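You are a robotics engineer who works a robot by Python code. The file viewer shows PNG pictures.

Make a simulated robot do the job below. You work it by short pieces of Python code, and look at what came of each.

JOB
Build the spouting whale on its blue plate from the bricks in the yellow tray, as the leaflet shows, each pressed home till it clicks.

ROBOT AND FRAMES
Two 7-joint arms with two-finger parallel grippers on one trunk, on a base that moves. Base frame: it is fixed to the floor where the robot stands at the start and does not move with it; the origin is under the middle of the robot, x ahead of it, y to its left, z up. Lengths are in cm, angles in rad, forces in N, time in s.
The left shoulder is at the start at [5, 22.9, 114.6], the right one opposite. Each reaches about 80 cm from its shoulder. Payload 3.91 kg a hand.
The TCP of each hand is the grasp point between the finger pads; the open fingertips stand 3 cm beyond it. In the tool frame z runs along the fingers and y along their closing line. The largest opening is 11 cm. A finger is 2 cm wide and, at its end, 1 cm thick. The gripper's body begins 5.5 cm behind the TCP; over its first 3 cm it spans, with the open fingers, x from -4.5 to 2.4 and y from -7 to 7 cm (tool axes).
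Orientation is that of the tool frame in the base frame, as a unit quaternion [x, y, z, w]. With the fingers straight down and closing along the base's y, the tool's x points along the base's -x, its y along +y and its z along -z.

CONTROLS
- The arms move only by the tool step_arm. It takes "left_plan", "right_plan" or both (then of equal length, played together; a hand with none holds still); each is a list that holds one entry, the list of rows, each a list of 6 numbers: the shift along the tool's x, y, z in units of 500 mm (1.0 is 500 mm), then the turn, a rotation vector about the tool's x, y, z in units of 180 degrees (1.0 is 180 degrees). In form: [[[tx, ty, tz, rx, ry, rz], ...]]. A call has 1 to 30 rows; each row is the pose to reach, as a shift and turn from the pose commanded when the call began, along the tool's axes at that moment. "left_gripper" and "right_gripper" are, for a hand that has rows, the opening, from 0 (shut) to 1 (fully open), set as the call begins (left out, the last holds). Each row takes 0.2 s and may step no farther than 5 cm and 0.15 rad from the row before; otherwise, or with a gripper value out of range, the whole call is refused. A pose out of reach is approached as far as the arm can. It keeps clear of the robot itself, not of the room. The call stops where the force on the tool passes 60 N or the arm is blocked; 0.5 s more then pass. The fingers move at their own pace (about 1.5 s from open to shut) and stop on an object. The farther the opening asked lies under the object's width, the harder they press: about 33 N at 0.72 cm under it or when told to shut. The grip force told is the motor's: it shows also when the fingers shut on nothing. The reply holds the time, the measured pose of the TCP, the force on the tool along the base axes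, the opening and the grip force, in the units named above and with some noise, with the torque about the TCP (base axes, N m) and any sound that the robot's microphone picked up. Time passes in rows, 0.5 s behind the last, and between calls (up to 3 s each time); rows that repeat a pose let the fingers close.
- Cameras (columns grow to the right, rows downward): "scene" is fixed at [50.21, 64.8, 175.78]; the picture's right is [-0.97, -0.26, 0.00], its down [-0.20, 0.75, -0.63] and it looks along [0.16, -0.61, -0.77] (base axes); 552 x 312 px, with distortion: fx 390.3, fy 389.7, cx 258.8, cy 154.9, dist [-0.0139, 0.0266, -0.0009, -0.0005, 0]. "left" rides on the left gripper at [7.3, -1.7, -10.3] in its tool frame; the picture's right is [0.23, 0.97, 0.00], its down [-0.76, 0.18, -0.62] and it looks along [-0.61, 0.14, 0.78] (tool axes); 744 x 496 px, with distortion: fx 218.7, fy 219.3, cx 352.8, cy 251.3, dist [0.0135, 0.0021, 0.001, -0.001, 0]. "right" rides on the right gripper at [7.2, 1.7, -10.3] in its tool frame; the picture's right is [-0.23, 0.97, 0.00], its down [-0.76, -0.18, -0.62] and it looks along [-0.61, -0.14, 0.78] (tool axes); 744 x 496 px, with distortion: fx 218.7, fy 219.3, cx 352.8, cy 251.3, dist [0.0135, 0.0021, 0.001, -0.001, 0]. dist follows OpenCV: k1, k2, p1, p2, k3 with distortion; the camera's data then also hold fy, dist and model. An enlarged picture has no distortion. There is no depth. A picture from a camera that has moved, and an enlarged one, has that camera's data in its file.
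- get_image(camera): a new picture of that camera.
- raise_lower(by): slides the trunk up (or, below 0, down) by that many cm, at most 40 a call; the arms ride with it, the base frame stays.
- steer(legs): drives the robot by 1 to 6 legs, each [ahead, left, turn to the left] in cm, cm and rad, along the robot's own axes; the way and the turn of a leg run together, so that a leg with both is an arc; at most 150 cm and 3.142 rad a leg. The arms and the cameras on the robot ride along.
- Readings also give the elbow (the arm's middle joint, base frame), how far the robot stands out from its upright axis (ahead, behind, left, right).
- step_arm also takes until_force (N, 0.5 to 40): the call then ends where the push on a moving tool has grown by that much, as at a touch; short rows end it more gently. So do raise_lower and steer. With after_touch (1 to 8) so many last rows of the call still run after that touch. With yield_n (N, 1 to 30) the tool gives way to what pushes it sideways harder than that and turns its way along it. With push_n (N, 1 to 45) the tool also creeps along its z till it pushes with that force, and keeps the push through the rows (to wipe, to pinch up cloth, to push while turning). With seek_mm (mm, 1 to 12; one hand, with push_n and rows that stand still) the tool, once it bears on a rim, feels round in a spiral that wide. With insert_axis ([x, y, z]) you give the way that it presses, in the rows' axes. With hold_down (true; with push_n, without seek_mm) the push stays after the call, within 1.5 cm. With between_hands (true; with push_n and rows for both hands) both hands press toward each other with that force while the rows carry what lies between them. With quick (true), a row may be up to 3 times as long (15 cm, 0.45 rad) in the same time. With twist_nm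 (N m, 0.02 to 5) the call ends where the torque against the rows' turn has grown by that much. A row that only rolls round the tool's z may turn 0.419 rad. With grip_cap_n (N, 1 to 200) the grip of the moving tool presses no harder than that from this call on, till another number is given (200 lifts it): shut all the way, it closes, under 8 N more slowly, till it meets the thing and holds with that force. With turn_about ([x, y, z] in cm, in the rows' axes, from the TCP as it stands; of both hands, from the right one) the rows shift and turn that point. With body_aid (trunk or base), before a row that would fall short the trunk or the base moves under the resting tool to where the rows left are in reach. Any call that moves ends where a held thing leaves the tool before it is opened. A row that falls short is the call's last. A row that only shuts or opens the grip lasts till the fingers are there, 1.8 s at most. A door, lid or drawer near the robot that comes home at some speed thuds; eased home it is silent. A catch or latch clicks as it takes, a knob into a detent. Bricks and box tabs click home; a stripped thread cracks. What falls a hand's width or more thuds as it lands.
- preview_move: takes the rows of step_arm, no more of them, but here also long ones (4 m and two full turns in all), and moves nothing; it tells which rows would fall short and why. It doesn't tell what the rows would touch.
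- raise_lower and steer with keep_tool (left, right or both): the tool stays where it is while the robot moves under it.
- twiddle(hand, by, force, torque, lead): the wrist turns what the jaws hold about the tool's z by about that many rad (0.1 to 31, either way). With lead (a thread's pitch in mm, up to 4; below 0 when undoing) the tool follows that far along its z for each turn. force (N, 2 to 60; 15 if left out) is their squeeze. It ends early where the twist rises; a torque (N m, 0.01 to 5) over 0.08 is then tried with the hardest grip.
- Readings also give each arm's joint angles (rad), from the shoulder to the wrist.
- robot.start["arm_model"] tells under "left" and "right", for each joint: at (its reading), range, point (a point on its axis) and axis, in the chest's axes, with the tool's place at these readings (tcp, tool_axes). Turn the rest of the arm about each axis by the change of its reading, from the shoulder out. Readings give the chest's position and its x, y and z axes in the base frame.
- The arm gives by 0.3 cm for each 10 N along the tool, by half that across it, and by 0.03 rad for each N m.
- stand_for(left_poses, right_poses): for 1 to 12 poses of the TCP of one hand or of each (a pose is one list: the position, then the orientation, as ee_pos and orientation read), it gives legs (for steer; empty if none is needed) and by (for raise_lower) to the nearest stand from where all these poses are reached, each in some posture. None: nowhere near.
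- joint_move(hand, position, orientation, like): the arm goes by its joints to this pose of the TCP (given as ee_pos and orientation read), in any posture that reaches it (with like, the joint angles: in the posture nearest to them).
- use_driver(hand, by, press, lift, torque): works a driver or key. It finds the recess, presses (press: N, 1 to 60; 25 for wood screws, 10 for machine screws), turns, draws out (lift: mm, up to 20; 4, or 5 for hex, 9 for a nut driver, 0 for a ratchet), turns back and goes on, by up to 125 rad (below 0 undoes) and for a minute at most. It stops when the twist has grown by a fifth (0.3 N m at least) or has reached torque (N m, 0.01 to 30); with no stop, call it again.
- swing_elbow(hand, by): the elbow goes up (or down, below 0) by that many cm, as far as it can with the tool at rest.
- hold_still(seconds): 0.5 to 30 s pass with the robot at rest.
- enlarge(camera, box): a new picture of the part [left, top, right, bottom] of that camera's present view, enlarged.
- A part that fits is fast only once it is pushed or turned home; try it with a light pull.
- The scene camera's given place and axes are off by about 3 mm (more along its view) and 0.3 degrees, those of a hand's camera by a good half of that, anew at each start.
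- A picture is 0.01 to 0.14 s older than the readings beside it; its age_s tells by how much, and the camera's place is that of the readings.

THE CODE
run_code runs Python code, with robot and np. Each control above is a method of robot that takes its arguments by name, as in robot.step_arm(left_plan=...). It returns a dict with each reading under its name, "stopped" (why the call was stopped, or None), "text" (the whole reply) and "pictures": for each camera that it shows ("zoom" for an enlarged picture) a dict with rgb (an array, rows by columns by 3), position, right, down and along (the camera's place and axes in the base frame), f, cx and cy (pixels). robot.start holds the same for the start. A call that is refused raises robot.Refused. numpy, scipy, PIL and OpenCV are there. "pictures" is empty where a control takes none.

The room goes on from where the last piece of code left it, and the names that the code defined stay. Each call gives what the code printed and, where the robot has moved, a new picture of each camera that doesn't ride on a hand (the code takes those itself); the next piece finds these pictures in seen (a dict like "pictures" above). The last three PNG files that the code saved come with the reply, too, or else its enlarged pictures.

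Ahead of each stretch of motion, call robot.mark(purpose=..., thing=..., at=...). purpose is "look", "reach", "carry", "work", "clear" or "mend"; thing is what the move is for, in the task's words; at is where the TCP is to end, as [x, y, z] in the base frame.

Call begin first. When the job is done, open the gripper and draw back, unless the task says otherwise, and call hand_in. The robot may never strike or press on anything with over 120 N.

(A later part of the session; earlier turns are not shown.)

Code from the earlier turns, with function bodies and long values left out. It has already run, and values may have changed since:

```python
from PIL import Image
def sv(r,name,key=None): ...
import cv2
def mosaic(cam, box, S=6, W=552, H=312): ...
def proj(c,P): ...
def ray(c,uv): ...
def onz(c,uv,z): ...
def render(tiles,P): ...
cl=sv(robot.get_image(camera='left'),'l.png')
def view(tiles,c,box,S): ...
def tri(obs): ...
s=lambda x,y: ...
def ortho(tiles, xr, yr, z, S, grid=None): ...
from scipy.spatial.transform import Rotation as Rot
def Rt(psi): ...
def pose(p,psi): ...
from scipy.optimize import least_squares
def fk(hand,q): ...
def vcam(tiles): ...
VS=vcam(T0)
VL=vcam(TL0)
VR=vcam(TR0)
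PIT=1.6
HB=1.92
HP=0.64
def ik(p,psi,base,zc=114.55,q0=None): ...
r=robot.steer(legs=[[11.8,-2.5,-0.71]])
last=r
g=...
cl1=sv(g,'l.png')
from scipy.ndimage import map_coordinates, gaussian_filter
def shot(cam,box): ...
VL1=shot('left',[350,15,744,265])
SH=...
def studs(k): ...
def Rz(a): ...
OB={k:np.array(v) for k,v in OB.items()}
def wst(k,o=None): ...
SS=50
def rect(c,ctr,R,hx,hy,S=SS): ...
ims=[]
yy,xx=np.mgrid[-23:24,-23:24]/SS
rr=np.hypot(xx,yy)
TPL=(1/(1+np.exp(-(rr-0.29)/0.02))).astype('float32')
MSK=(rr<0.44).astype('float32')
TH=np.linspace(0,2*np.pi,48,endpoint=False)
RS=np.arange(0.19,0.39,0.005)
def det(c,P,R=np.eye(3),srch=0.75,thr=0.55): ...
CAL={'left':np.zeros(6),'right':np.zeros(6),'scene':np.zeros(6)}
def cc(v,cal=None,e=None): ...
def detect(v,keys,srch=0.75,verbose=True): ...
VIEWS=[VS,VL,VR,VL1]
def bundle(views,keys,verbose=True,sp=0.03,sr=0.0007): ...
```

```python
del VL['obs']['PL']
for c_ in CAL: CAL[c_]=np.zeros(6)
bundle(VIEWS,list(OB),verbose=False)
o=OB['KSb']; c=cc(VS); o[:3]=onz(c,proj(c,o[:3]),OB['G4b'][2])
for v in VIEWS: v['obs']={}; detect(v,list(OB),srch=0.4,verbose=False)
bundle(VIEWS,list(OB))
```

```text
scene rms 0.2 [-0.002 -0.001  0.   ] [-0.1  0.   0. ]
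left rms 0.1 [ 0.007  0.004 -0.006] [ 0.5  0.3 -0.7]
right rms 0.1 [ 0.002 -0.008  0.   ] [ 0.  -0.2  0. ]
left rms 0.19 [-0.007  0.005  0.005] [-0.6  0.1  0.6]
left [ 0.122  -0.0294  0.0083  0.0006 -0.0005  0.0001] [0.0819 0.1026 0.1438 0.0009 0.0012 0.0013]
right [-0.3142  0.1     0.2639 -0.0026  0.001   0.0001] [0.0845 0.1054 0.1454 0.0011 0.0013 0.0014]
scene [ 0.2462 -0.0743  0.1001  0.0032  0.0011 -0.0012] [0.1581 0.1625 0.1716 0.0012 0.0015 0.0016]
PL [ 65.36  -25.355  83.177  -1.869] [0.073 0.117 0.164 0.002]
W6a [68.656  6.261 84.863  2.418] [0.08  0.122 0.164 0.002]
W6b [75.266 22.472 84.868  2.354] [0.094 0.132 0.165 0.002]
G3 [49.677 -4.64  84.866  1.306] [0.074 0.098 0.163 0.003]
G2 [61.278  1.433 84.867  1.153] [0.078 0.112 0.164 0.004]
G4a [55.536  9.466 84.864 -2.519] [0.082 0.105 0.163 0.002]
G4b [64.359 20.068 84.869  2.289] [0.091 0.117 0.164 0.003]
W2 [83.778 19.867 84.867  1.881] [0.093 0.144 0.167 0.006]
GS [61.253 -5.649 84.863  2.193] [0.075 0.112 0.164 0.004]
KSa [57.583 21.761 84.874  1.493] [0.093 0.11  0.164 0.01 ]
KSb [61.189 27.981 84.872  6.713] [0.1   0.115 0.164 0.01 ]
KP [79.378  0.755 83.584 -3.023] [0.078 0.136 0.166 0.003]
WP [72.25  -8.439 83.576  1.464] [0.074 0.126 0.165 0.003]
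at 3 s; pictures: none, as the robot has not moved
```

```python
OB['KSb'][3]-=2*np.pi
TC=[]
def addtc(c,ee,q):
    R=Rot.from_quat(q).as_matrix(); Rc=np.stack([c['right'],c['down'],c['along']],1)
    TC.append((R.T@(c['position']-np.array(ee)),R.T@Rc))
addtc(cl,robot.start['left_ee_pos'],robot.start['left_orientation']); addtc(cl1,last['left_ee_pos'],last['left_orientation'])
def tcm(): return np.mean([t[0] for t in TC],0),Rot.from_matrix([t[1] for t in TC]).mean().as_matrix()
def tool_of(c):
    t,Rm=tcm(); R=Rot.from_matrix(np.stack([c['right'],c['down'],c['along']],1)@Rm.T).as_matrix()
    return c['position']-R@t,R
PSI=[-0.704]
def psi_of(R):
    a=np.arctan2(-R[0,1],R[1,1]); return a+2*np.pi*np.round((PSI[0]-a)/(2*np.pi))
def state(): return tool_of(robot.get_image(camera='left')['pictures']['left'])
CMD=list(state())
def row(p,R):
    return [float(v) for v in np.r_[CMD[1].T@(np.array(p)-CMD[0])/50,Rot.from_matrix(CMD[1].T@R).as_rotvec()/np.pi]]
def rep(r,full=False):
    global last; last=r
    c=robot.get_image(camera='left')['pictures']['left']; addtc(c,r['left_ee_pos'],r['left_orientation'])
    p,R=tool_of(c)
    skip=('right_','trunk','robot x','stands','chest axes','left_elbow','left_orient')
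    print(' | '.join(l for l in r['text'].split('\n') if full or not l.startswith(skip)))
    print('   stopped:',r['stopped'],'tool',p.round(3),'psi',round(psi_of(R),4),'tilt',R[:2,2].round(4),'cmd',np.round(CMD[0],3))
def path(pts,psi1,turn=(0,1),vmax=3.8,rad=4.0):
    P=[np.array(CMD[0])]+[np.array(p,float) for p in pts]; D=[P[0]]
    for i in range(1,len(P)-1):
        a,b=P[i-1]-P[i],P[i+1]-P[i]; la,lb=np.linalg.norm(a),np.linalg.norm(b)
        A=P[i]+a/la*min(rad,la*0.5); B=P[i]+b/lb*min(rad,lb*0.5)
        D+=[(1-t)**2*A+2*t*(1-t)*P[i]+t*t*B for t in np.linspace(0,1,12)]
    D=np.array(D+[P[-1]]); sl=np.r_[0,np.cumsum(np.linalg.norm(np.diff(D,axis=0),axis=1)+1e-9)]
    u=np.linspace(0,1,600); X=np.stack([np.interp(u*sl[-1],sl,D[:,i]) for i in range(3)],1)
    psi0=psi_of(CMD[1]); w=np.clip((u-turn[0])/(turn[1]-turn[0]),0,1); Y=psi0+(psi1-psi0)*w
    cost=np.r_[0,np.cumsum(np.maximum(np.linalg.norm(np.diff(X,axis=0),axis=1)/vmax,abs(np.diff(Y))/0.14)+1e-12)]
    n=1
    while True:
        k=np.arange(n); v=np.minimum(1,np.minimum((k+1)/3,(n-k)/3.))
        if v.sum()>=cost[-1]: break
        n+=1
    cs=np.cumsum(v)/v.sum()*cost[-1]
    return [(np.array([np.interp(c_,cost,X[:,i]) for i in range(3)]),np.interp(c_,cost,Y)) for c_ in cs]
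def go(pts,psi,grip=None,turn=(0,1),vmax=3.8,rad=4.0,check=True,**kw):
    W=path(pts,psi,turn,vmax,rad); rows=[row(p,Rt(a)) for p,a in W]
    assert len(rows)<=30,len(rows)
    if check and len(rows)>8:
        pv=robot.preview_move(left_plan=[rows]); print('preview:',pv['text'])
        if check=='only': return pv
    if grip is not None: kw['left_gripper']=float(min(1,grip/11.))
    r=robot.step_arm(left_plan=[rows],**kw); PSI[0]=psi
    if r['stopped']: CMD[:]=list(state())
    else: CMD[:]=[W[-1][0],Rt(psi)]
    rep(r); return r
o=OB['W6a']; print(tcm())
pv=go([[o[0]-1,o[1]-2,95],[o[0],o[1],90.5]],o[3],turn=(0,0.95),check='only'); print(pv)
```

```text
(array([  7.23527397,  -1.68622713, -10.46726954]), array([[ 0.22697668, -0.76215494, -0.60630144],
       [ 0.97390012,  0.17787291,  0.14099571],
       [ 0.00038403, -0.62247978,  0.78263579]]))
preview: every row is in reach
{'stopped': None, 'text': 'every row is in reach', 'every row is in reach': '', 'pictures': {}}
at 3 s; pictures: scene
```

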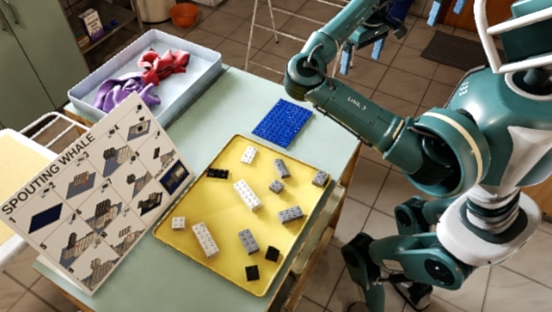

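```python
def go(pts,psi,grip=None,turn=(0,1),vmax=3.8,rad=4.0,check=True,**kw):
    W=path(pts,psi,turn,vmax,rad); rows=[row(p,Rt(a)) for p,a in W]
    assert len(rows)<=30,len(rows)
    if check and len(rows)>8:
        pv=robot.preview_move(left_plan=[rows])
        if check=='only': print(len(rows),pv['text']); return pv
        assert pv['text'].startswith('every row is in reach'),pv['text']
    if grip is not None: kw['left_gripper']=float(min(1,grip/11.))
    r=robot.step_arm(left_plan=[rows],**kw); PSI[0]=psi
    if r['stopped']: CMD[:]=list(state())
    else: CMD[:]=[W[-1][0],Rt(psi)]
    rep(r); return r
robot.mark(purpose='reach',thing='first white 2x6 brick',at=[o[0],o[1],86.3])
r=go([[o[0]-1,o[1]-2,95],[o[0],o[1],90.0]],o[3],grip=5.5,turn=(0,0.95))
print(r['pictures'].keys())
v=shot('left',[200,130,520,310]); Image.fromarray(v['rgb']).save('a.png'); sv(robot.get_image(camera='left'),'l.png')
print([t[0].round(3) for t in TC])
```

```text
clock: 7.9 | left_ee_pos: [68.5, 6.34, 89.91] | left_contact_force: [0.4, 0.1, -0.2] | left_torque: [-0.02, 0.0, 0.01] | left_width: 5.52 | left_grasp_force: 0.0 | left_joint angles: [1.494, 1.552, -1.67, 1.829, -1.613, 1.401, 0.26] | left joints allow a turn about the tool's z of: [3.142, -2.618] | chest position: [10.05, -6.26, 114.71]
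   stopped: None tool [68.516  6.372 89.943] psi 2.4134 tilt [-0.0047 -0.001 ] cmd [68.656  6.261 90.   ]
dict_keys([])
[array([  7.259,  -1.76 , -10.465]), array([  7.211,  -1.612, -10.47 ]), array([  7.213,  -1.767, -10.518])]
at 8 s; pictures: scene, a.png, l.png
```

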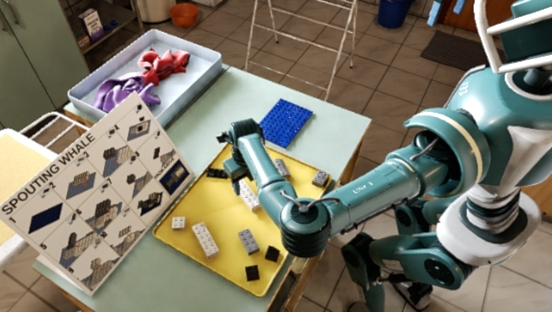

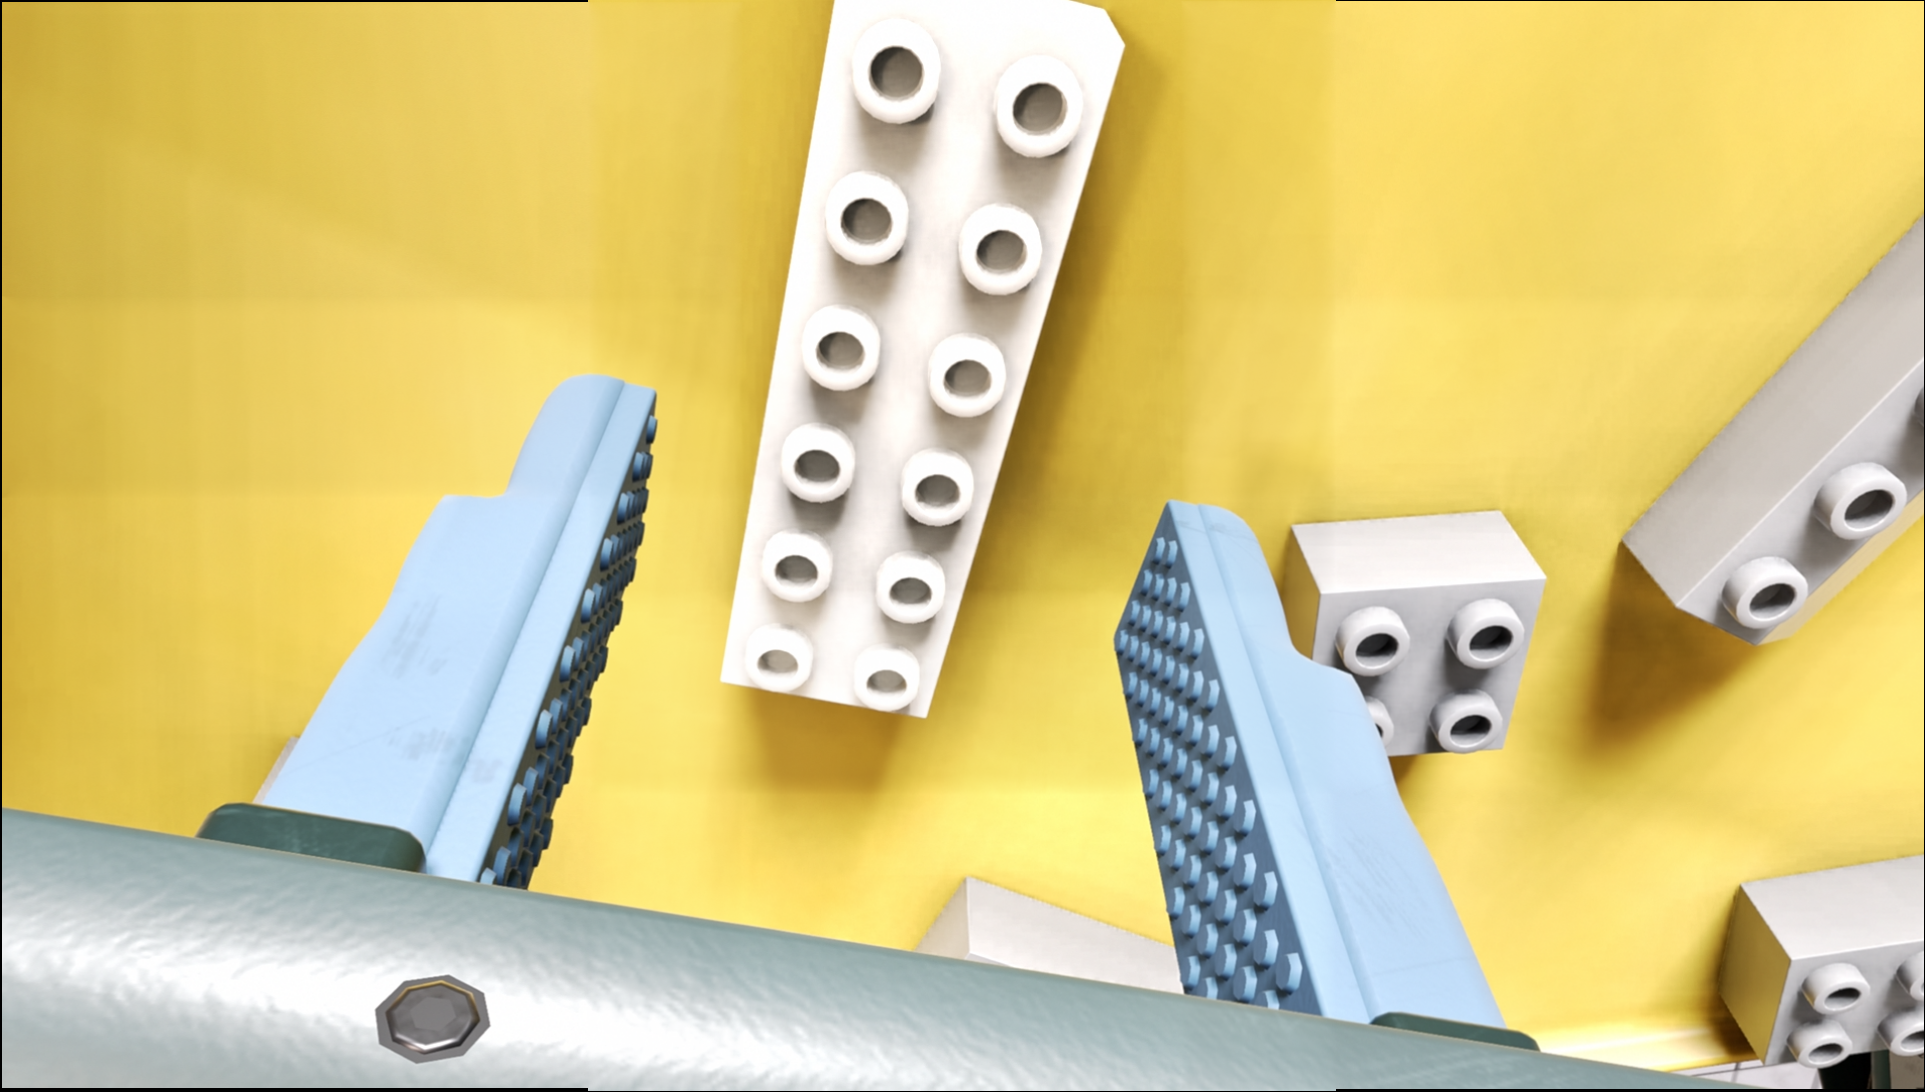

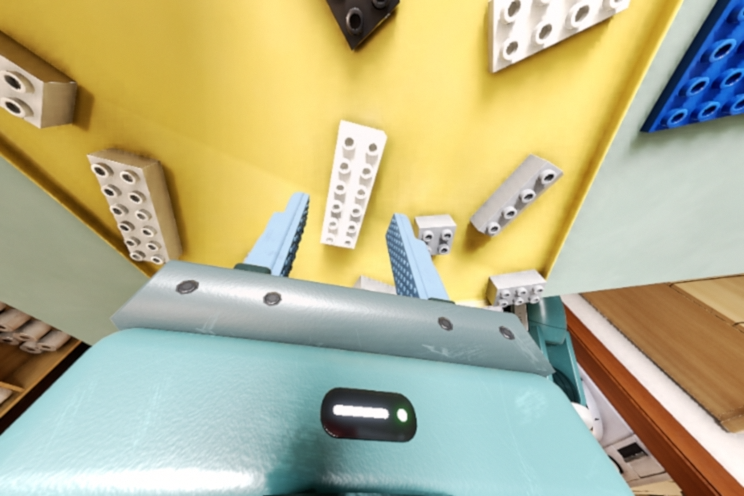

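```python
v2=shot('left',[0,0,744,310]); detect(v2,list(OB),srch=0.5); VIEWS.append(v2)
bundle(VIEWS,list(OB))
c=cc(v,e=np.zeros(6)); p,R=tool_of(v)
def intool(v):
    c=cc(v,e=np.zeros(6)); p,R=tool_of(v); d=dict(c)
    d['position']=R.T@(c['position']-p)
    for k in('right','down','along'): d[k]=R.T@c[k]
    return d
ct=intool(v); print(ct['position'])
for z in(2.8,3,3.2): print(onz(ct,np.array([[656,390],[1169,500],[1114,637]]),z).round(3))
ct=intool(VL); 
cl['cam']='left'; ct=intool(cl)
for z in(2.8,3,3.2): print(onz(ct,np.array([[100+826/5,145+199/5],[100+1657/5,145+380/5],[100+1600/5,145+490/5]]),z).round(3))
```

```text
left PL 5 / 96 [-0.013  0.326] r 0.287
left W6a 7 / 12 [0.031 0.296] r 0.268
left W6b 12 / 12 [0.015 0.272] r 0.285
left G3 6 / 6 [0.039 0.347] r 0.276
left G2 3 / 4 [0.016 0.324] r 0.286
left W2 2 / 4 [0.004 0.276] r 0.288
left GS 4 / 4 [0.009 0.325] r 0.286
left WP 3 / 8 [-0.007  0.311] r 0.288
scene rms 0.21 [-0.003  0.    -0.001] [-0.1  0.   0. ]
left rms 0.1 [ 0.019  0.012 -0.012] [ 0.4  0.3 -1.1]
right rms 0.12 [ 0.003 -0.007  0.001] [ 0.  -0.2  0.1]
left rms 0.21 [-0.019  0.002 -0.001] [-0.5  0.2  0.3]
left rms 0.33 [ 0.001 -0.007  0.012] [-0.   0.2  0.8]
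left [ 0.2403 -0.0209 -0.0401  0.0006  0.0008 -0.0016] [0.0234 0.0983 0.1243 0.0005 0.0007 0.0009]
right [-0.2072  0.122   0.2305 -0.0025  0.002  -0.0012] [0.0412 0.103  0.1294 0.0009 0.001  0.001 ]
scene [ 0.357   0.1207  0.0172  0.004  -0.0001 -0.0024] [0.1061 0.1247 0.132  0.001  0.0011 0.0011]
PL [ 65.372 -25.192  83.223  -1.867] [0.032 0.025 0.157 0.001]
W6a [68.626  6.43  84.891  2.42 ] [0.024 0.026 0.157 0.001]
W6b [75.186 22.643 84.91   2.357] [0.033 0.031 0.158 0.001]
G3 [49.658 -4.503 84.899  1.308] [0.021 0.021 0.157 0.002]
G2 [61.245  1.59  84.905  1.154] [0.022 0.023 0.157 0.003]
G4a [55.492  9.613 84.898 -2.517] [0.024 0.022 0.157 0.002]
G4b [64.293 20.227 84.907  2.291] [0.032 0.026 0.157 0.003]
W2 [83.698 20.054 84.912  1.882] [0.033 0.039 0.158 0.003]
GS [61.232 -5.494 84.902  2.195] [0.022 0.023 0.157 0.002]
KSa [57.516 21.91  84.911  1.494] [0.034 0.028 0.157 0.01 ]
KSb [61.109 28.133 84.91   0.432] [0.039 0.029 0.158 0.01 ]
KP [79.34   0.938 83.625 -3.021] [0.026 0.034 0.158 0.003]
WP [72.233 -8.265 83.617  1.467] [0.023 0.028 0.157 0.002]
[  7.32298517  -1.48866775 -10.5024218 ]
[[ 0.934 -2.851  2.8  ]
 [ 0.948  2.906  2.8  ]
 [-0.965  2.898  2.8  ]]
[[ 0.838 -2.872  3.   ]
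 [ 0.852  2.972  3.   ]
 [-1.089  2.963  3.   ]]
[[ 0.742 -2.892  3.2  ]
 [ 0.756  3.038  3.2  ]
 [-1.214  3.029  3.2  ]]
[[ 0.93  -5.601  2.8  ]
 [ 0.93   5.662  2.8  ]
 [-1.021  5.678  2.8  ]]
[[ 0.834 -5.663  3.   ]
 [ 0.834  5.77   3.   ]
 [-1.146  5.786  3.   ]]
[[ 0.737 -5.725  3.2  ]
 [ 0.738  5.877  3.2  ]
 [-1.272  5.894  3.2  ]]
at 8 s; pictures: 150_zoom.png, 151_zoom.png, 152_zoom.png
```

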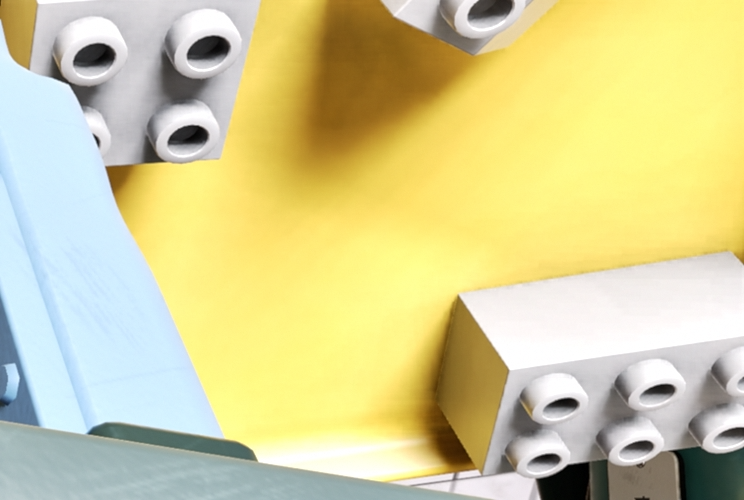

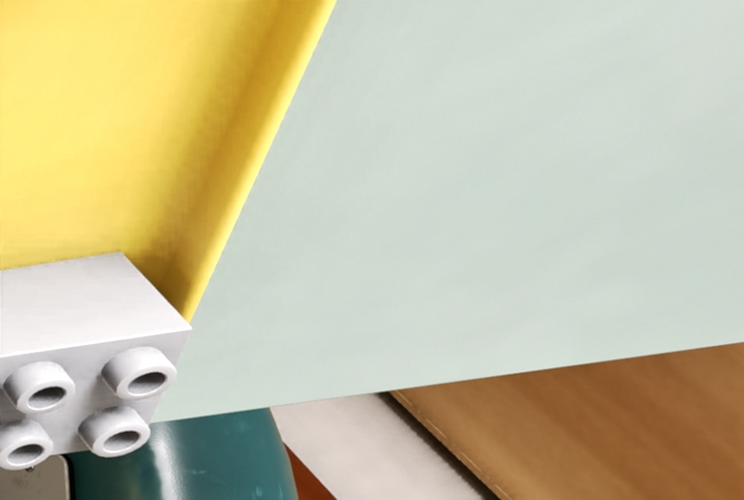

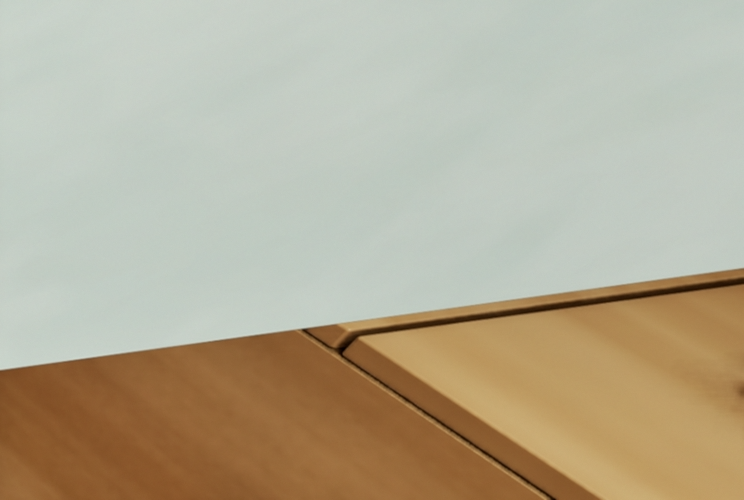

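```python
TIP=2.8
v['e']=v2['e']; c=cc(v)
def loc(k,P): o=OB[k]; return (P-o[:3])@Rz(o[3])
for hs in(0.35,0.45):
    print(hs,loc('W6a',onz(c,np.array([[721,681],[926,717],[1124,45]]),OB['W6a'][2]-hs)).round(3).tolist())
    print(hs,loc('G2',onz(c,np.array([[1321,594],[1546,578],[1503,748]]),OB['G2'][2]-hs)).round(3).tolist(),loc('G2',onz(c,np.array([[1292,524],[1501,512]]),OB['G2'][2]-hs-HB)).round(3).tolist())
Image.fromarray(v2['rgb'][::3,::3]).save('a.png')
```

```text
0.35 [[4.742, -1.551, -0.35], [4.726, 1.577, -0.35], [-4.756, 1.565, -0.35]]
0.35 [[1.585, -1.571, -0.35], [-1.539, -1.583, -0.35], [-1.541, 1.513, -0.35]] [[1.571, -1.602, -2.27], [-1.576, -1.555, -2.27]]
0.45 [[4.818, -1.553, -0.45], [4.802, 1.595, -0.45], [-4.74, 1.583, -0.45]]
0.45 [[1.554, -1.504, -0.45], [-1.59, -1.517, -0.45], [-1.592, 1.599, -0.45]] [[1.543, -1.542, -2.37], [-1.622, -1.495, -2.37]]
at 8 s; pictures: a.png
```

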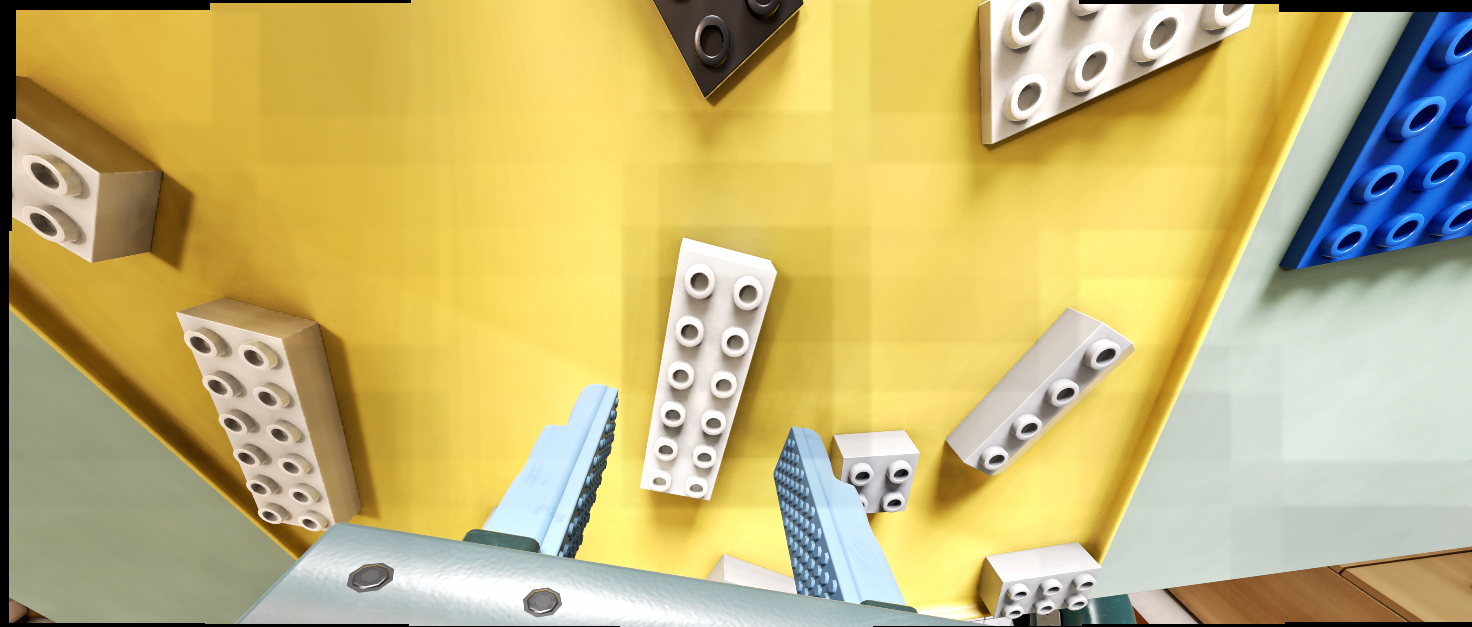

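```python
HS=0.40; FLOOR=82.58
def sync():
    p,R=state(); d=p-CMD[0]; CMD[:]=[p,R]; print('sync',p.round(3),round(psi_of(R),4),R[:2,2].round(4),'off',d.round(3))
def gripto(w,n=1,**kw):
    r=robot.step_arm(left_plan=[[[0]*6]*n],left_gripper=float(min(1,w/11)),**kw); rep(r); return r
def fit6(c,k,t0,R0_,srch=0.5,verbose=True,idx=None,thr=0.5):
    S_=studs(k); t,R=np.array(t0,float),R0_
    for it in range(2):
        out=[(i,det(c,t+R@S_[i],R,srch=srch if it==0 else 0.2,thr=thr)) for i in (range(len(S_)) if idx is None else idx)]; out=[(i,d) for i,d in out if d]
        if len(out)<2: print('no studs',k); return None
        I=[i for i,d in out]; U=np.array([d[0] for i,d in out])
        f=lambda x:np.r_[(proj(c,t0+x[:3]+S_[I]@(R0_@Rot.from_rotvec(x[3:]).as_matrix()).T)-U).ravel()/0.5,x[:3]/[.5,.5,.15],x[3:]/[.015,.015,.1]]
        r=least_squares(f,np.zeros(6),loss='soft_l1',f_scale=2); t=t0+r.x[:3]; R=R0_@Rot.from_rotvec(r.x[3:]).as_matrix()
    if verbose: print('fit',k,len(I),'/',len(S_),'t',t.round(3),'dt',r.x[:3].round(3),'drot',r.x[3:].round(4),'rms',(0.5*np.sqrt(np.mean(r.fun[:-6]**2))).round(2))
    return t,R
def inhand(v,k,guess=None):
    if guess is None:
        p,R=tool_of(v); guess=(R.T@(OB[k][:3]-p),R.T@Rz(OB[k][3]))
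    return fit6(intool(v),k,guess[0],np.round(guess[1]))
def show(v,name='a.png',s=0.6): Image.fromarray(cv2.resize(v['rgb'],None,fx=s,fy=s,interpolation=cv2.INTER_AREA)).save(name)
sync(); o=OB['W6a']
go([[o[0],o[1],FLOOR+0.68+TIP]],o[3],vmax=1.5)
gripto(0)
v=shot('left',[240,130,470,300]); show(v); H=inhand(v,'W6a')
```

```text
sync [68.516  6.372 89.943] 2.4134 [-0.0047 -0.001 ] off [-0.14   0.111 -0.057]
clock: 9.2 | left_ee_pos: [68.56, 6.38, 86.2] | left_contact_force: [0.8, -0.2, 0.1] | left_torque: [0.0, 0.03, -0.03] | left_width: 5.52 | left_grasp_force: 0.0 | left_joint angles: [1.417, 1.522, -1.716, 1.798, -1.651, 1.281, 0.274] | left joints allow a turn about the tool's z of: [3.142, -2.618] | chest position: [10.05, -6.26, 114.7]
   stopped: None tool [68.661  6.345 86.16 ] psi 2.4222 tilt [0.0033 0.0022] cmd [68.626  6.43  86.06 ]
clock: 10.0 | left_ee_pos: [68.56, 6.38, 86.21] | left_contact_force: [0.4, -0.3, 0.8] | left_mean force: [-0.02, 0.01, -0.03] | left_torque: [0.03, 0.04, 0.03] | left_width: 3.03 | left_grasp_force: 32.9 | left_joint angles: [1.417, 1.522, -1.716, 1.798, -1.651, 1.281, 0.274] | left joints allow a turn about the tool's z of: [3.142, -2.618] | chest position: [10.05, -6.26, 114.7]
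   stopped: None tool [68.638  6.351 86.183] psi 2.4222 tilt [0.004  0.0018] cmd [68.626  6.43  86.06 ]
fit W6a 6 / 12 t [ 0.002 -0.013  1.234] dt [ 0.064  0.033 -0.058] drot [ 0.0062 -0.0143  0.0002] rms 0.43
at 10 s; pictures: scene, a.png
```

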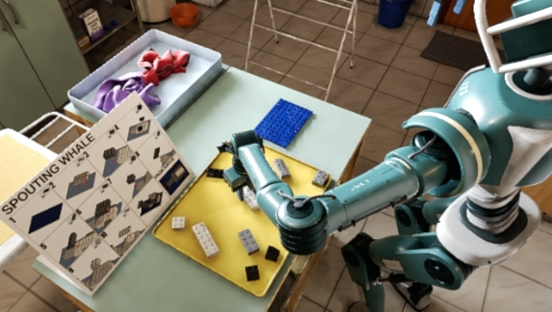

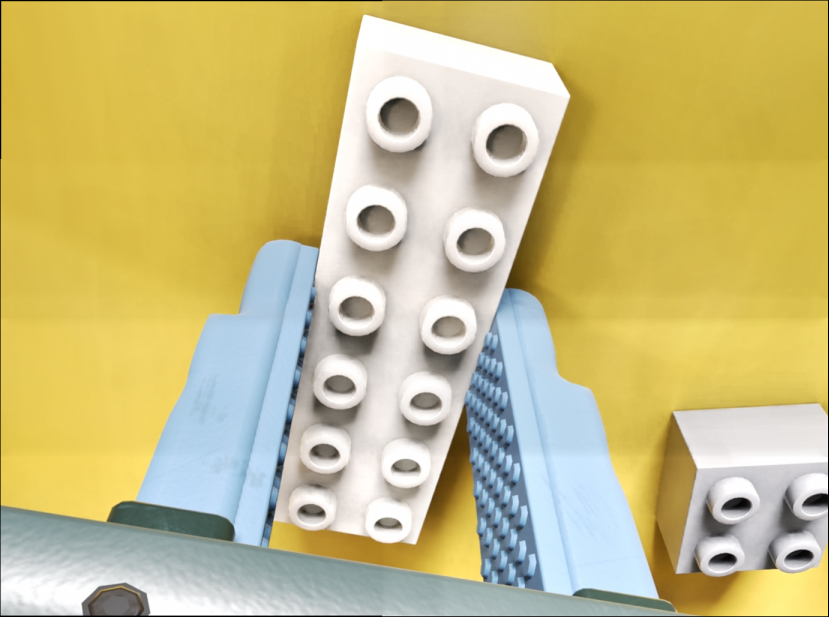

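```python
def model_pts(k,camloc,idx=None,edges=True):
    nx,ny,h,sl=SH[k]; P=[];T=[];G=[]
    S_=studs(k)
    for i in (range(len(S_)) if idx is None else idx):
        s_=S_[i]; d=camloc-s_; a0=np.arctan2(d[1],d[0]); half=1.25 if k[0]=='W' else np.pi
        for a in a0+np.linspace(-half,half,14,endpoint=(k[0]=='W')):
            P.append(s_+0.288*np.array([np.cos(a),np.sin(a),0])); T.append([-np.sin(a),np.cos(a),0]); G.append(0)
    if edges:
        hx,hy=nx*.8-.02,ny*.8-.02; y1=0 if sl else hy
        C=np.array([[-hx,-hy,-HS],[hx,-hy,-HS],[hx,y1,-HS],[-hx,y1,-HS]])
        for j in range(4):
            if sl and j==2: continue
            a,b=C[j],C[(j+1)%4]; n=int(np.linalg.norm(b-a)/0.15)
            for u in np.linspace(0.05,0.95,n): P.append(a+(b-a)*u); T.append((b-a)/np.linalg.norm(b-a)); G.append(1)
    return np.array(P),np.array(T),np.array(G)
def efit(c,k,t0,R0_,sig=(.5,.5,.1,.01,.01,.1),idx=None,edges=True,rs=(0.2,0.1,0.05),draw=None):
    t0=np.array(t0,float); x=np.zeros(6); im=c.get('_g')
    im=cv2.GaussianBlur(np.sqrt(c['rgb'].astype('float32')+5),(0,0),0.8)
    pose_=lambda x:(t0+x[:3],R0_@Rot.from_rotvec(x[3:]).as_matrix())
    for rg in rs:
        t,R=pose_(x); P,T,G=model_pts(k,R.T@(c['position']-t),idx,edges)
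        U=proj(c,t+P@R.T); N=proj(c,t+(P+0.01*T)@R.T)-U; N=np.c_[N[:,1],-N[:,0]]; N/=np.linalg.norm(N,axis=1,keepdims=True)
        px=c['f']/((t-c['position'])@c['along']); o_=np.arange(-rg*px,rg*px,0.25)
        Q=(U[:,None]+o_[None,:,None]*N[:,None]).astype('float32')
        pr=cv2.remap(im,Q[...,0],Q[...,1],cv2.INTER_CUBIC); d=np.linalg.norm(gaussian_filter(pr,(0,2,0),order=(0,1,0)),axis=2)
        j=d.argmax(1); h,w=im.shape[:2]
        ok=(d.max(1)>0.04)&(j>1)&(j<len(o_)-2)&(U[:,0]>20)&(U[:,0]<w-20)&(U[:,1]>20)&(U[:,1]<h-20)
        E=(U+o_[j][:,None]*N)[ok]; Nn=N[ok]; Pp=P[ok]
        def f(x):
            t,R=pose_(x); e=((proj(c,t+Pp@R.T)-E)*Nn).sum(1); s_=max(1.,rg*px/6)
            return np.r_[np.sign(e)*np.sqrt(np.log1p((e/s_)**2))*0.6,x/np.array(sig)]
        x=least_squares(f,x,x_scale=[1,1,1,.1,.1,.1]).x
    t,R=pose_(x); e=((proj(c,t+Pp@R.T)-E)*Nn).sum(1)
    print('efit',k,'inl',int((abs(e)<1.5).sum()),'/',len(P),'t',t.round(3),'dt',x[:3].round(3),'drot',x[3:].round(4))
    if draw is not None:
        for u in proj(c,t+P@R.T): cv2.circle(draw,(int(round(u[0])),int(round(u[1]))),1,(255,0,0),-1)
    return t,R
def inhand(v,k,guess=None,sig=None):
    if guess is None:
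        p,R=tool_of(v); guess=(R.T@(OB[k][:3]-p),R.T@Rz(OB[k][3])); sig=sig or (.3,.3,.03,.004,.004,.05)
    d=v['rgb'].copy(); H=efit(intool(v),k,guess[0],guess[1],sig=sig or (.3,.3,.1,.02,.02,.05),draw=d); v['drawn']=d
    print('   in-hand rot',Rot.from_matrix(H[1]@np.round(H[1]).T).as_rotvec().round(4))
    return H
H=inhand(v,'W6a'); inhand(v,'W6a',H); Image.fromarray(v['drawn']).save('a.png')
def target(k,col,rowc,level,dyaw=0):
    # col,rowc: centre in stud indices (col 0 = tail, row 0 = far side)
    o=OB['PL']; P=o[:3]+Rz(o[3])@[(col-5.5)*PIT,(3.5-rowc)*PIT,0]
    return np.r_[P[:2],o[2]+level*HB+SH[k][2],o[3]+dyaw]
def toolfor(tg,H,near):
    R=Rz(tg[3])@H[1].T; a=np.arctan2(-R[0,1],R[1,1]); a+=2*np.pi*np.round((near-a)/(2*np.pi))
    return tg[:3]-Rt(a)@H[0],a
TG={'W6a':(7.5,2.5,0,np.pi)}
tg=target('W6a',*TG['W6a']); print(tg,toolfor(tg,H,1.3))
```

```text
efit W6a inl 256 / 336 t [-0.014 -0.013  1.22 ] dt [ 0.049  0.033 -0.072] drot [-0.0005 -0.0026  0.0043]
   in-hand rot [-0.0035 -0.0044 -0.0017]
efit W6a inl 258 / 336 t [-0.006 -0.015  1.207] dt [ 0.008 -0.002 -0.013] drot [-0.0017  0.0011 -0.0001]
   in-hand rot [-0.0019 -0.0033 -0.0017]
[ 65.96837085 -28.71984663  85.14286719   1.27456418] (array([ 65.95171236, -28.72909588,  86.36330949]), np.float64(1.2728304451381802))
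at 10 s; pictures: a.png
```

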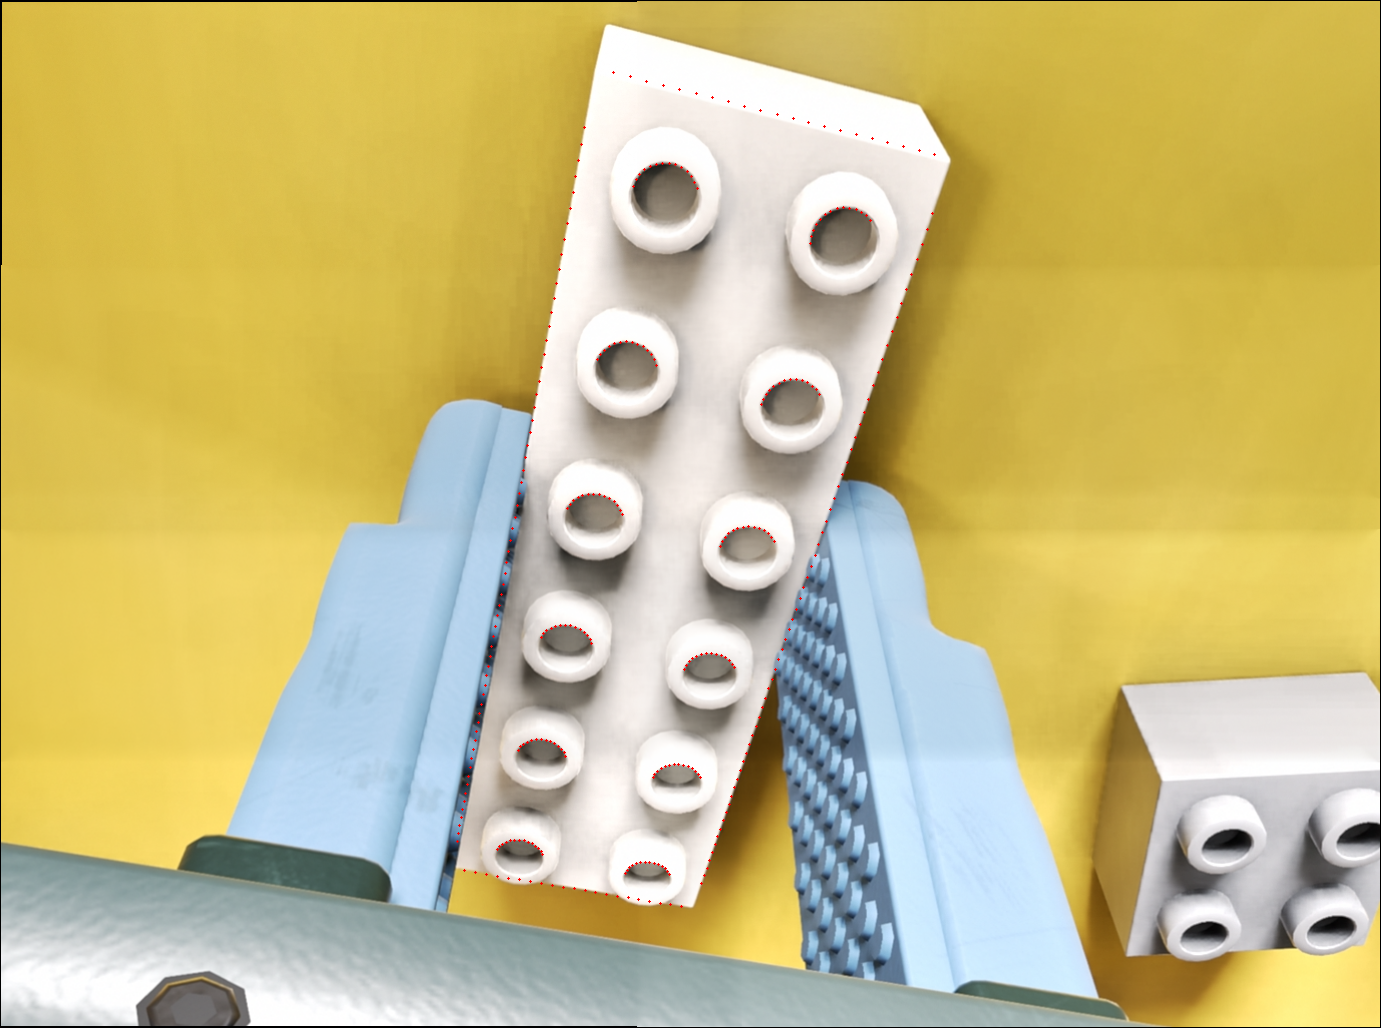

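```python
k='W6a'; tg=target(k,*TG[k]); pt,a=toolfor(tg,H,1.3)
robot.mark(purpose='carry',thing='first white 2x6 brick to the blue plate',at=list(pt))
sync(); p=CMD[0]
go([[p[0],p[1],92],[pt[0],pt[1],92],pt+[0,0,1.2]],a,turn=(0.1,0.9))
v=shot('left',[130,20,620,310]); show(v,s=0.55)
detect(v,['PL'],srch=0.4); H=inhand(v,k,H)
```

```text
sync [68.638  6.351 86.183] 2.4222 [0.004  0.0018] off [ 0.011 -0.078  0.123]
clock: 13.2 | left_ee_pos: [66.12, -28.83, 87.49] | left_contact_force: [0.1, 0.5, -0.7] | left_torque: [0.01, -0.01, 0.03] | left_width: 3.03 | left_grasp_force: 32.8 | left_joint angles: [1.482, 0.499, -1.689, 1.166, -1.576, 1.393, -0.494] | left joints allow a turn about the tool's z of: [2.443, -3.491] | chest position: [10.05, -6.27, 114.71]
   stopped: None tool [ 66.132 -28.805  87.512] psi 1.2702 tilt [-0.0051 -0.001 ] cmd [ 65.952 -28.729  87.563]
left PL 34 / 96 [-0.071 -0.128] r 0.292
efit W6a inl 277 / 336 t [-0.007 -0.019  1.189] dt [ 0.007 -0.006 -0.032] drot [0.0013 0.0014 0.0002]
   in-hand rot [-0.0048 -0.003  -0.002 ]
at 13 s; pictures: scene, a.png
```

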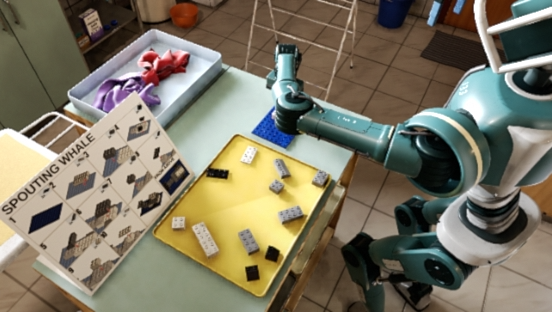

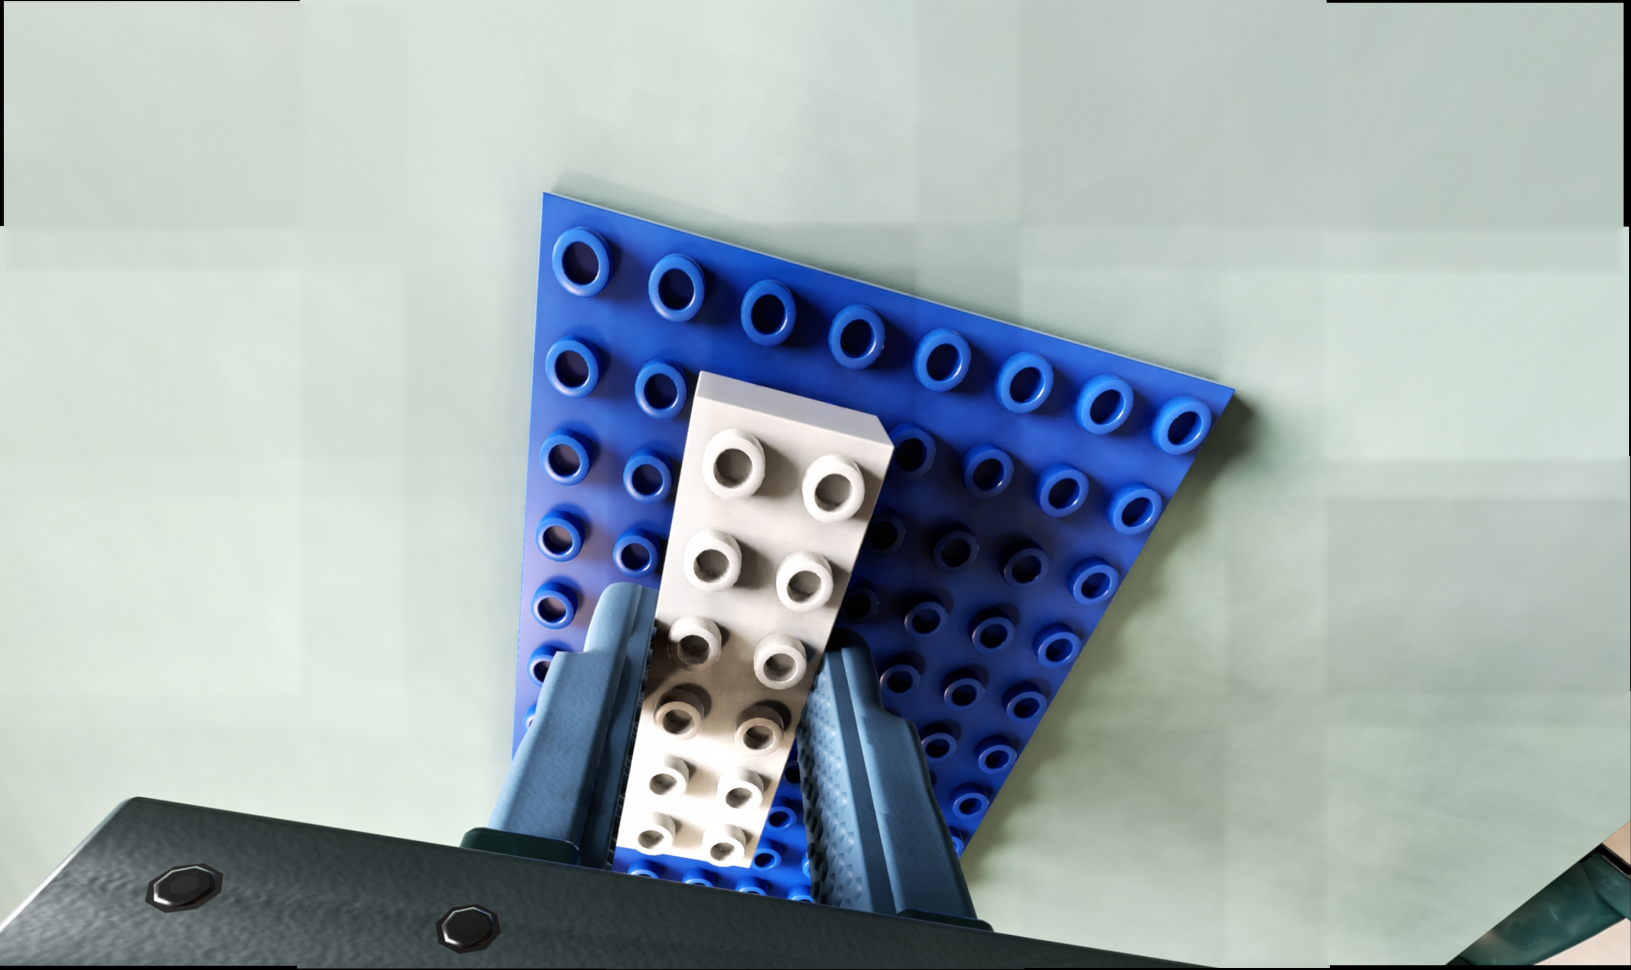

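```python
sync()
v=shot('left',[240,50,520,310]); detect(v,['PL'],srch=0.4); VIEWS.append(v); bundle(VIEWS,list(OB))
def platefit(v,upd=True,srch=0.4):
    # plate pose as this view sees it (no view error allowed)
    v['e']=np.zeros(6); v['obs']=v.get('obs',{}); v['obs'].pop('PL',None); detect(v,['PL'],srch=srch,verbose=False); idx,U=v['obs']['PL']; c=cc(v); o=OB['PL']; S_=studs('PL')[idx]
    f=lambda x:np.r_[(proj(c,o[:3]+x[:3]+S_@(Rot.from_rotvec(x[3:]).as_matrix()@Rz(o[3])).T)-U).ravel()/0.7,x[3:5]/0.002]
    r=least_squares(f,np.zeros(6),loss='cauchy',f_scale=2,x_scale=[1,1,1,.1,.1,.1]); x=r.x
    print('plate n',len(idx),'d',x[:3].round(3),'rot',x[3:].round(4),'med',(0.7*np.median(abs(r.fun))).round(2))
    if upd: OB['PL']=o+np.r_[x[:3],x[5]]
    return x
vv=dict(v); vv['obs']={}; platefit(vv); H=inhand(v,k,H)
tg=target(k,*TG[k]); pt,a=toolfor(tg,H,1.3); print(pt,a); show(v,s=0.3)
```

```text
sync [ 66.132 -28.805  87.512] 1.2702 [-0.0051 -0.001 ] off [ 0.18  -0.076 -0.051]
left PL 36 / 96 [-0.071 -0.124] r 0.291
scene rms 0.21 [-0.003  0.    -0.001] [-0.1  0.   0. ]
left rms 0.09 [ 0.007  0.006 -0.006] [ 0.6  0.3 -1.7]
right rms 0.13 [ 0.003 -0.007  0.001] [ 0.  -0.1  0.1]
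left rms 0.22 [-0.04  -0.006  0.007] [-0.3  0.  -0.1]
left rms 0.33 [ 0.015 -0.063  0.015] [-0.5  0.5  0.4]
left rms 2.03 [ 0.012  0.095 -0.016] [-0.3 -1.4  1.1]
left [ 0.2334 -0.0078 -0.0218  0.0009  0.0004 -0.0017] [0.0285 0.0981 0.1238 0.0005 0.0007 0.0008]
right [-0.2261  0.1212  0.2255 -0.0024  0.0016 -0.0009] [0.0432 0.1028 0.1288 0.0009 0.0009 0.001 ]
scene [ 0.3174  0.1235  0.0516  0.0042  0.0004 -0.0019] [0.1026 0.1248 0.1327 0.001  0.0011 0.0011]
PL [ 65.355 -25.232  83.223  -1.868] [0.029 0.028 0.157 0.001]
W6a [68.63   6.389 84.885  2.419] [0.024 0.029 0.157 0.001]
W6b [75.198 22.598 84.901  2.356] [0.034 0.034 0.157 0.001]
G3 [49.657 -4.531 84.894  1.307] [0.021 0.026 0.156 0.002]
G2 [61.247  1.554 84.9    1.154] [0.022 0.027 0.157 0.003]
G4a [55.499  9.582 84.893 -2.518] [0.025 0.027 0.156 0.002]
G4b [64.305 20.189 84.901  2.29 ] [0.032 0.029 0.157 0.003]
W2 [83.71  20.005 84.905  1.881] [0.033 0.04  0.158 0.003]
GS [61.229 -5.53  84.898  2.194] [0.022 0.027 0.157 0.002]
KSa [57.53  21.876 84.905  1.494] [0.034 0.032 0.157 0.011]
KSb [61.126 28.098 84.903  0.431] [0.039 0.032 0.157 0.01 ]
KP [79.339  0.89  83.619 -3.021] [0.026 0.035 0.158 0.003]
WP [72.228 -8.309 83.613  1.466] [0.023 0.031 0.157 0.002]
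plate n 36 d [-0.019 -0.091  0.016] rot [ 0.0005  0.0035 -0.0012] med 0.33
efit W6a inl 279 / 336 t [-0.026 -0.029  1.195] dt [-0.019 -0.009  0.006] drot [ 0.0003  0.0015 -0.0001]
   in-hand rot [-0.0051 -0.0014 -0.0019]
[ 65.88937375 -28.86775893  86.35388374] 1.2705474732487427
at 13 s; pictures: a.png
```

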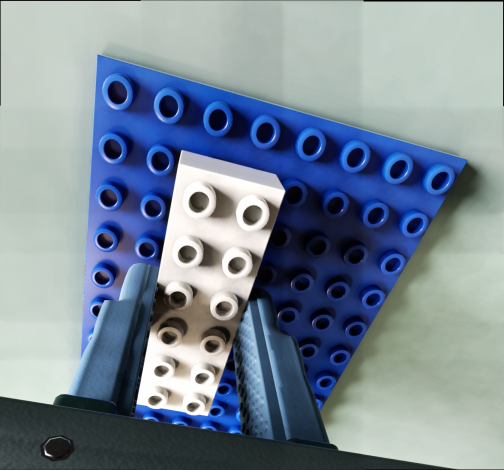

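```python
def look(k,box=[240,50,520,310],s=0.45,upH=True):
    global H,v
    v=shot('left',box); platefit(v)
    if upH: H=inhand(v,k,H,sig=(.1,.1,.03,.004,.004,.02))
    p,R=tool_of(v); tg=target(k,*TG[k]); Rb=R@H[1]
    bot=p+R@H[0]+Rb@[0,0,-HS-SH[k][2]]; e=bot-(tg[:3]-[0,0,HS+SH[k][2]]); er=Rot.from_matrix(Rb@Rz(tg[3]).T).as_rotvec()
    print('ERR bottom',e.round(3),'rot',er.round(4)); show(v,s=s)
    return e,er
go([pt+[0,0,0.6]],a,vmax=1.0)
e,er=look(k)
```

```text
clock: 14.0 | left_ee_pos: [65.87, -28.85, 86.98] | left_contact_force: [-0.2, 0.0, -0.3] | left_torque: [0.0, 0.0, -0.01] | left_width: 3.03 | left_grasp_force: 32.7 | left_joint angles: [1.475, 0.496, -1.696, 1.175, -1.59, 1.382, -0.48] | left joints allow a turn about the tool's z of: [2.443, -3.491] | chest position: [10.05, -6.26, 114.71]
   stopped: None tool [ 65.721 -28.9    86.955] psi 1.272 tilt [ 0.0054 -0.0003] cmd [ 65.889 -28.868  86.954]
plate n 35 d [-0.18  -0.012 -0.044] rot [-0.0016  0.0013  0.0045] med 0.26
efit W6a inl 280 / 336 t [-0.011 -0.007  1.198] dt [0.016 0.021 0.004] drot [0.0003 0.0001 0.0005]
   in-hand rot [-0.0053 -0.0014 -0.0024]
ERR bottom [-0.021 -0.026  0.642] rot [ 0.0025 -0.0007 -0.0025]
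at 14 s; pictures: scene, a.png
```

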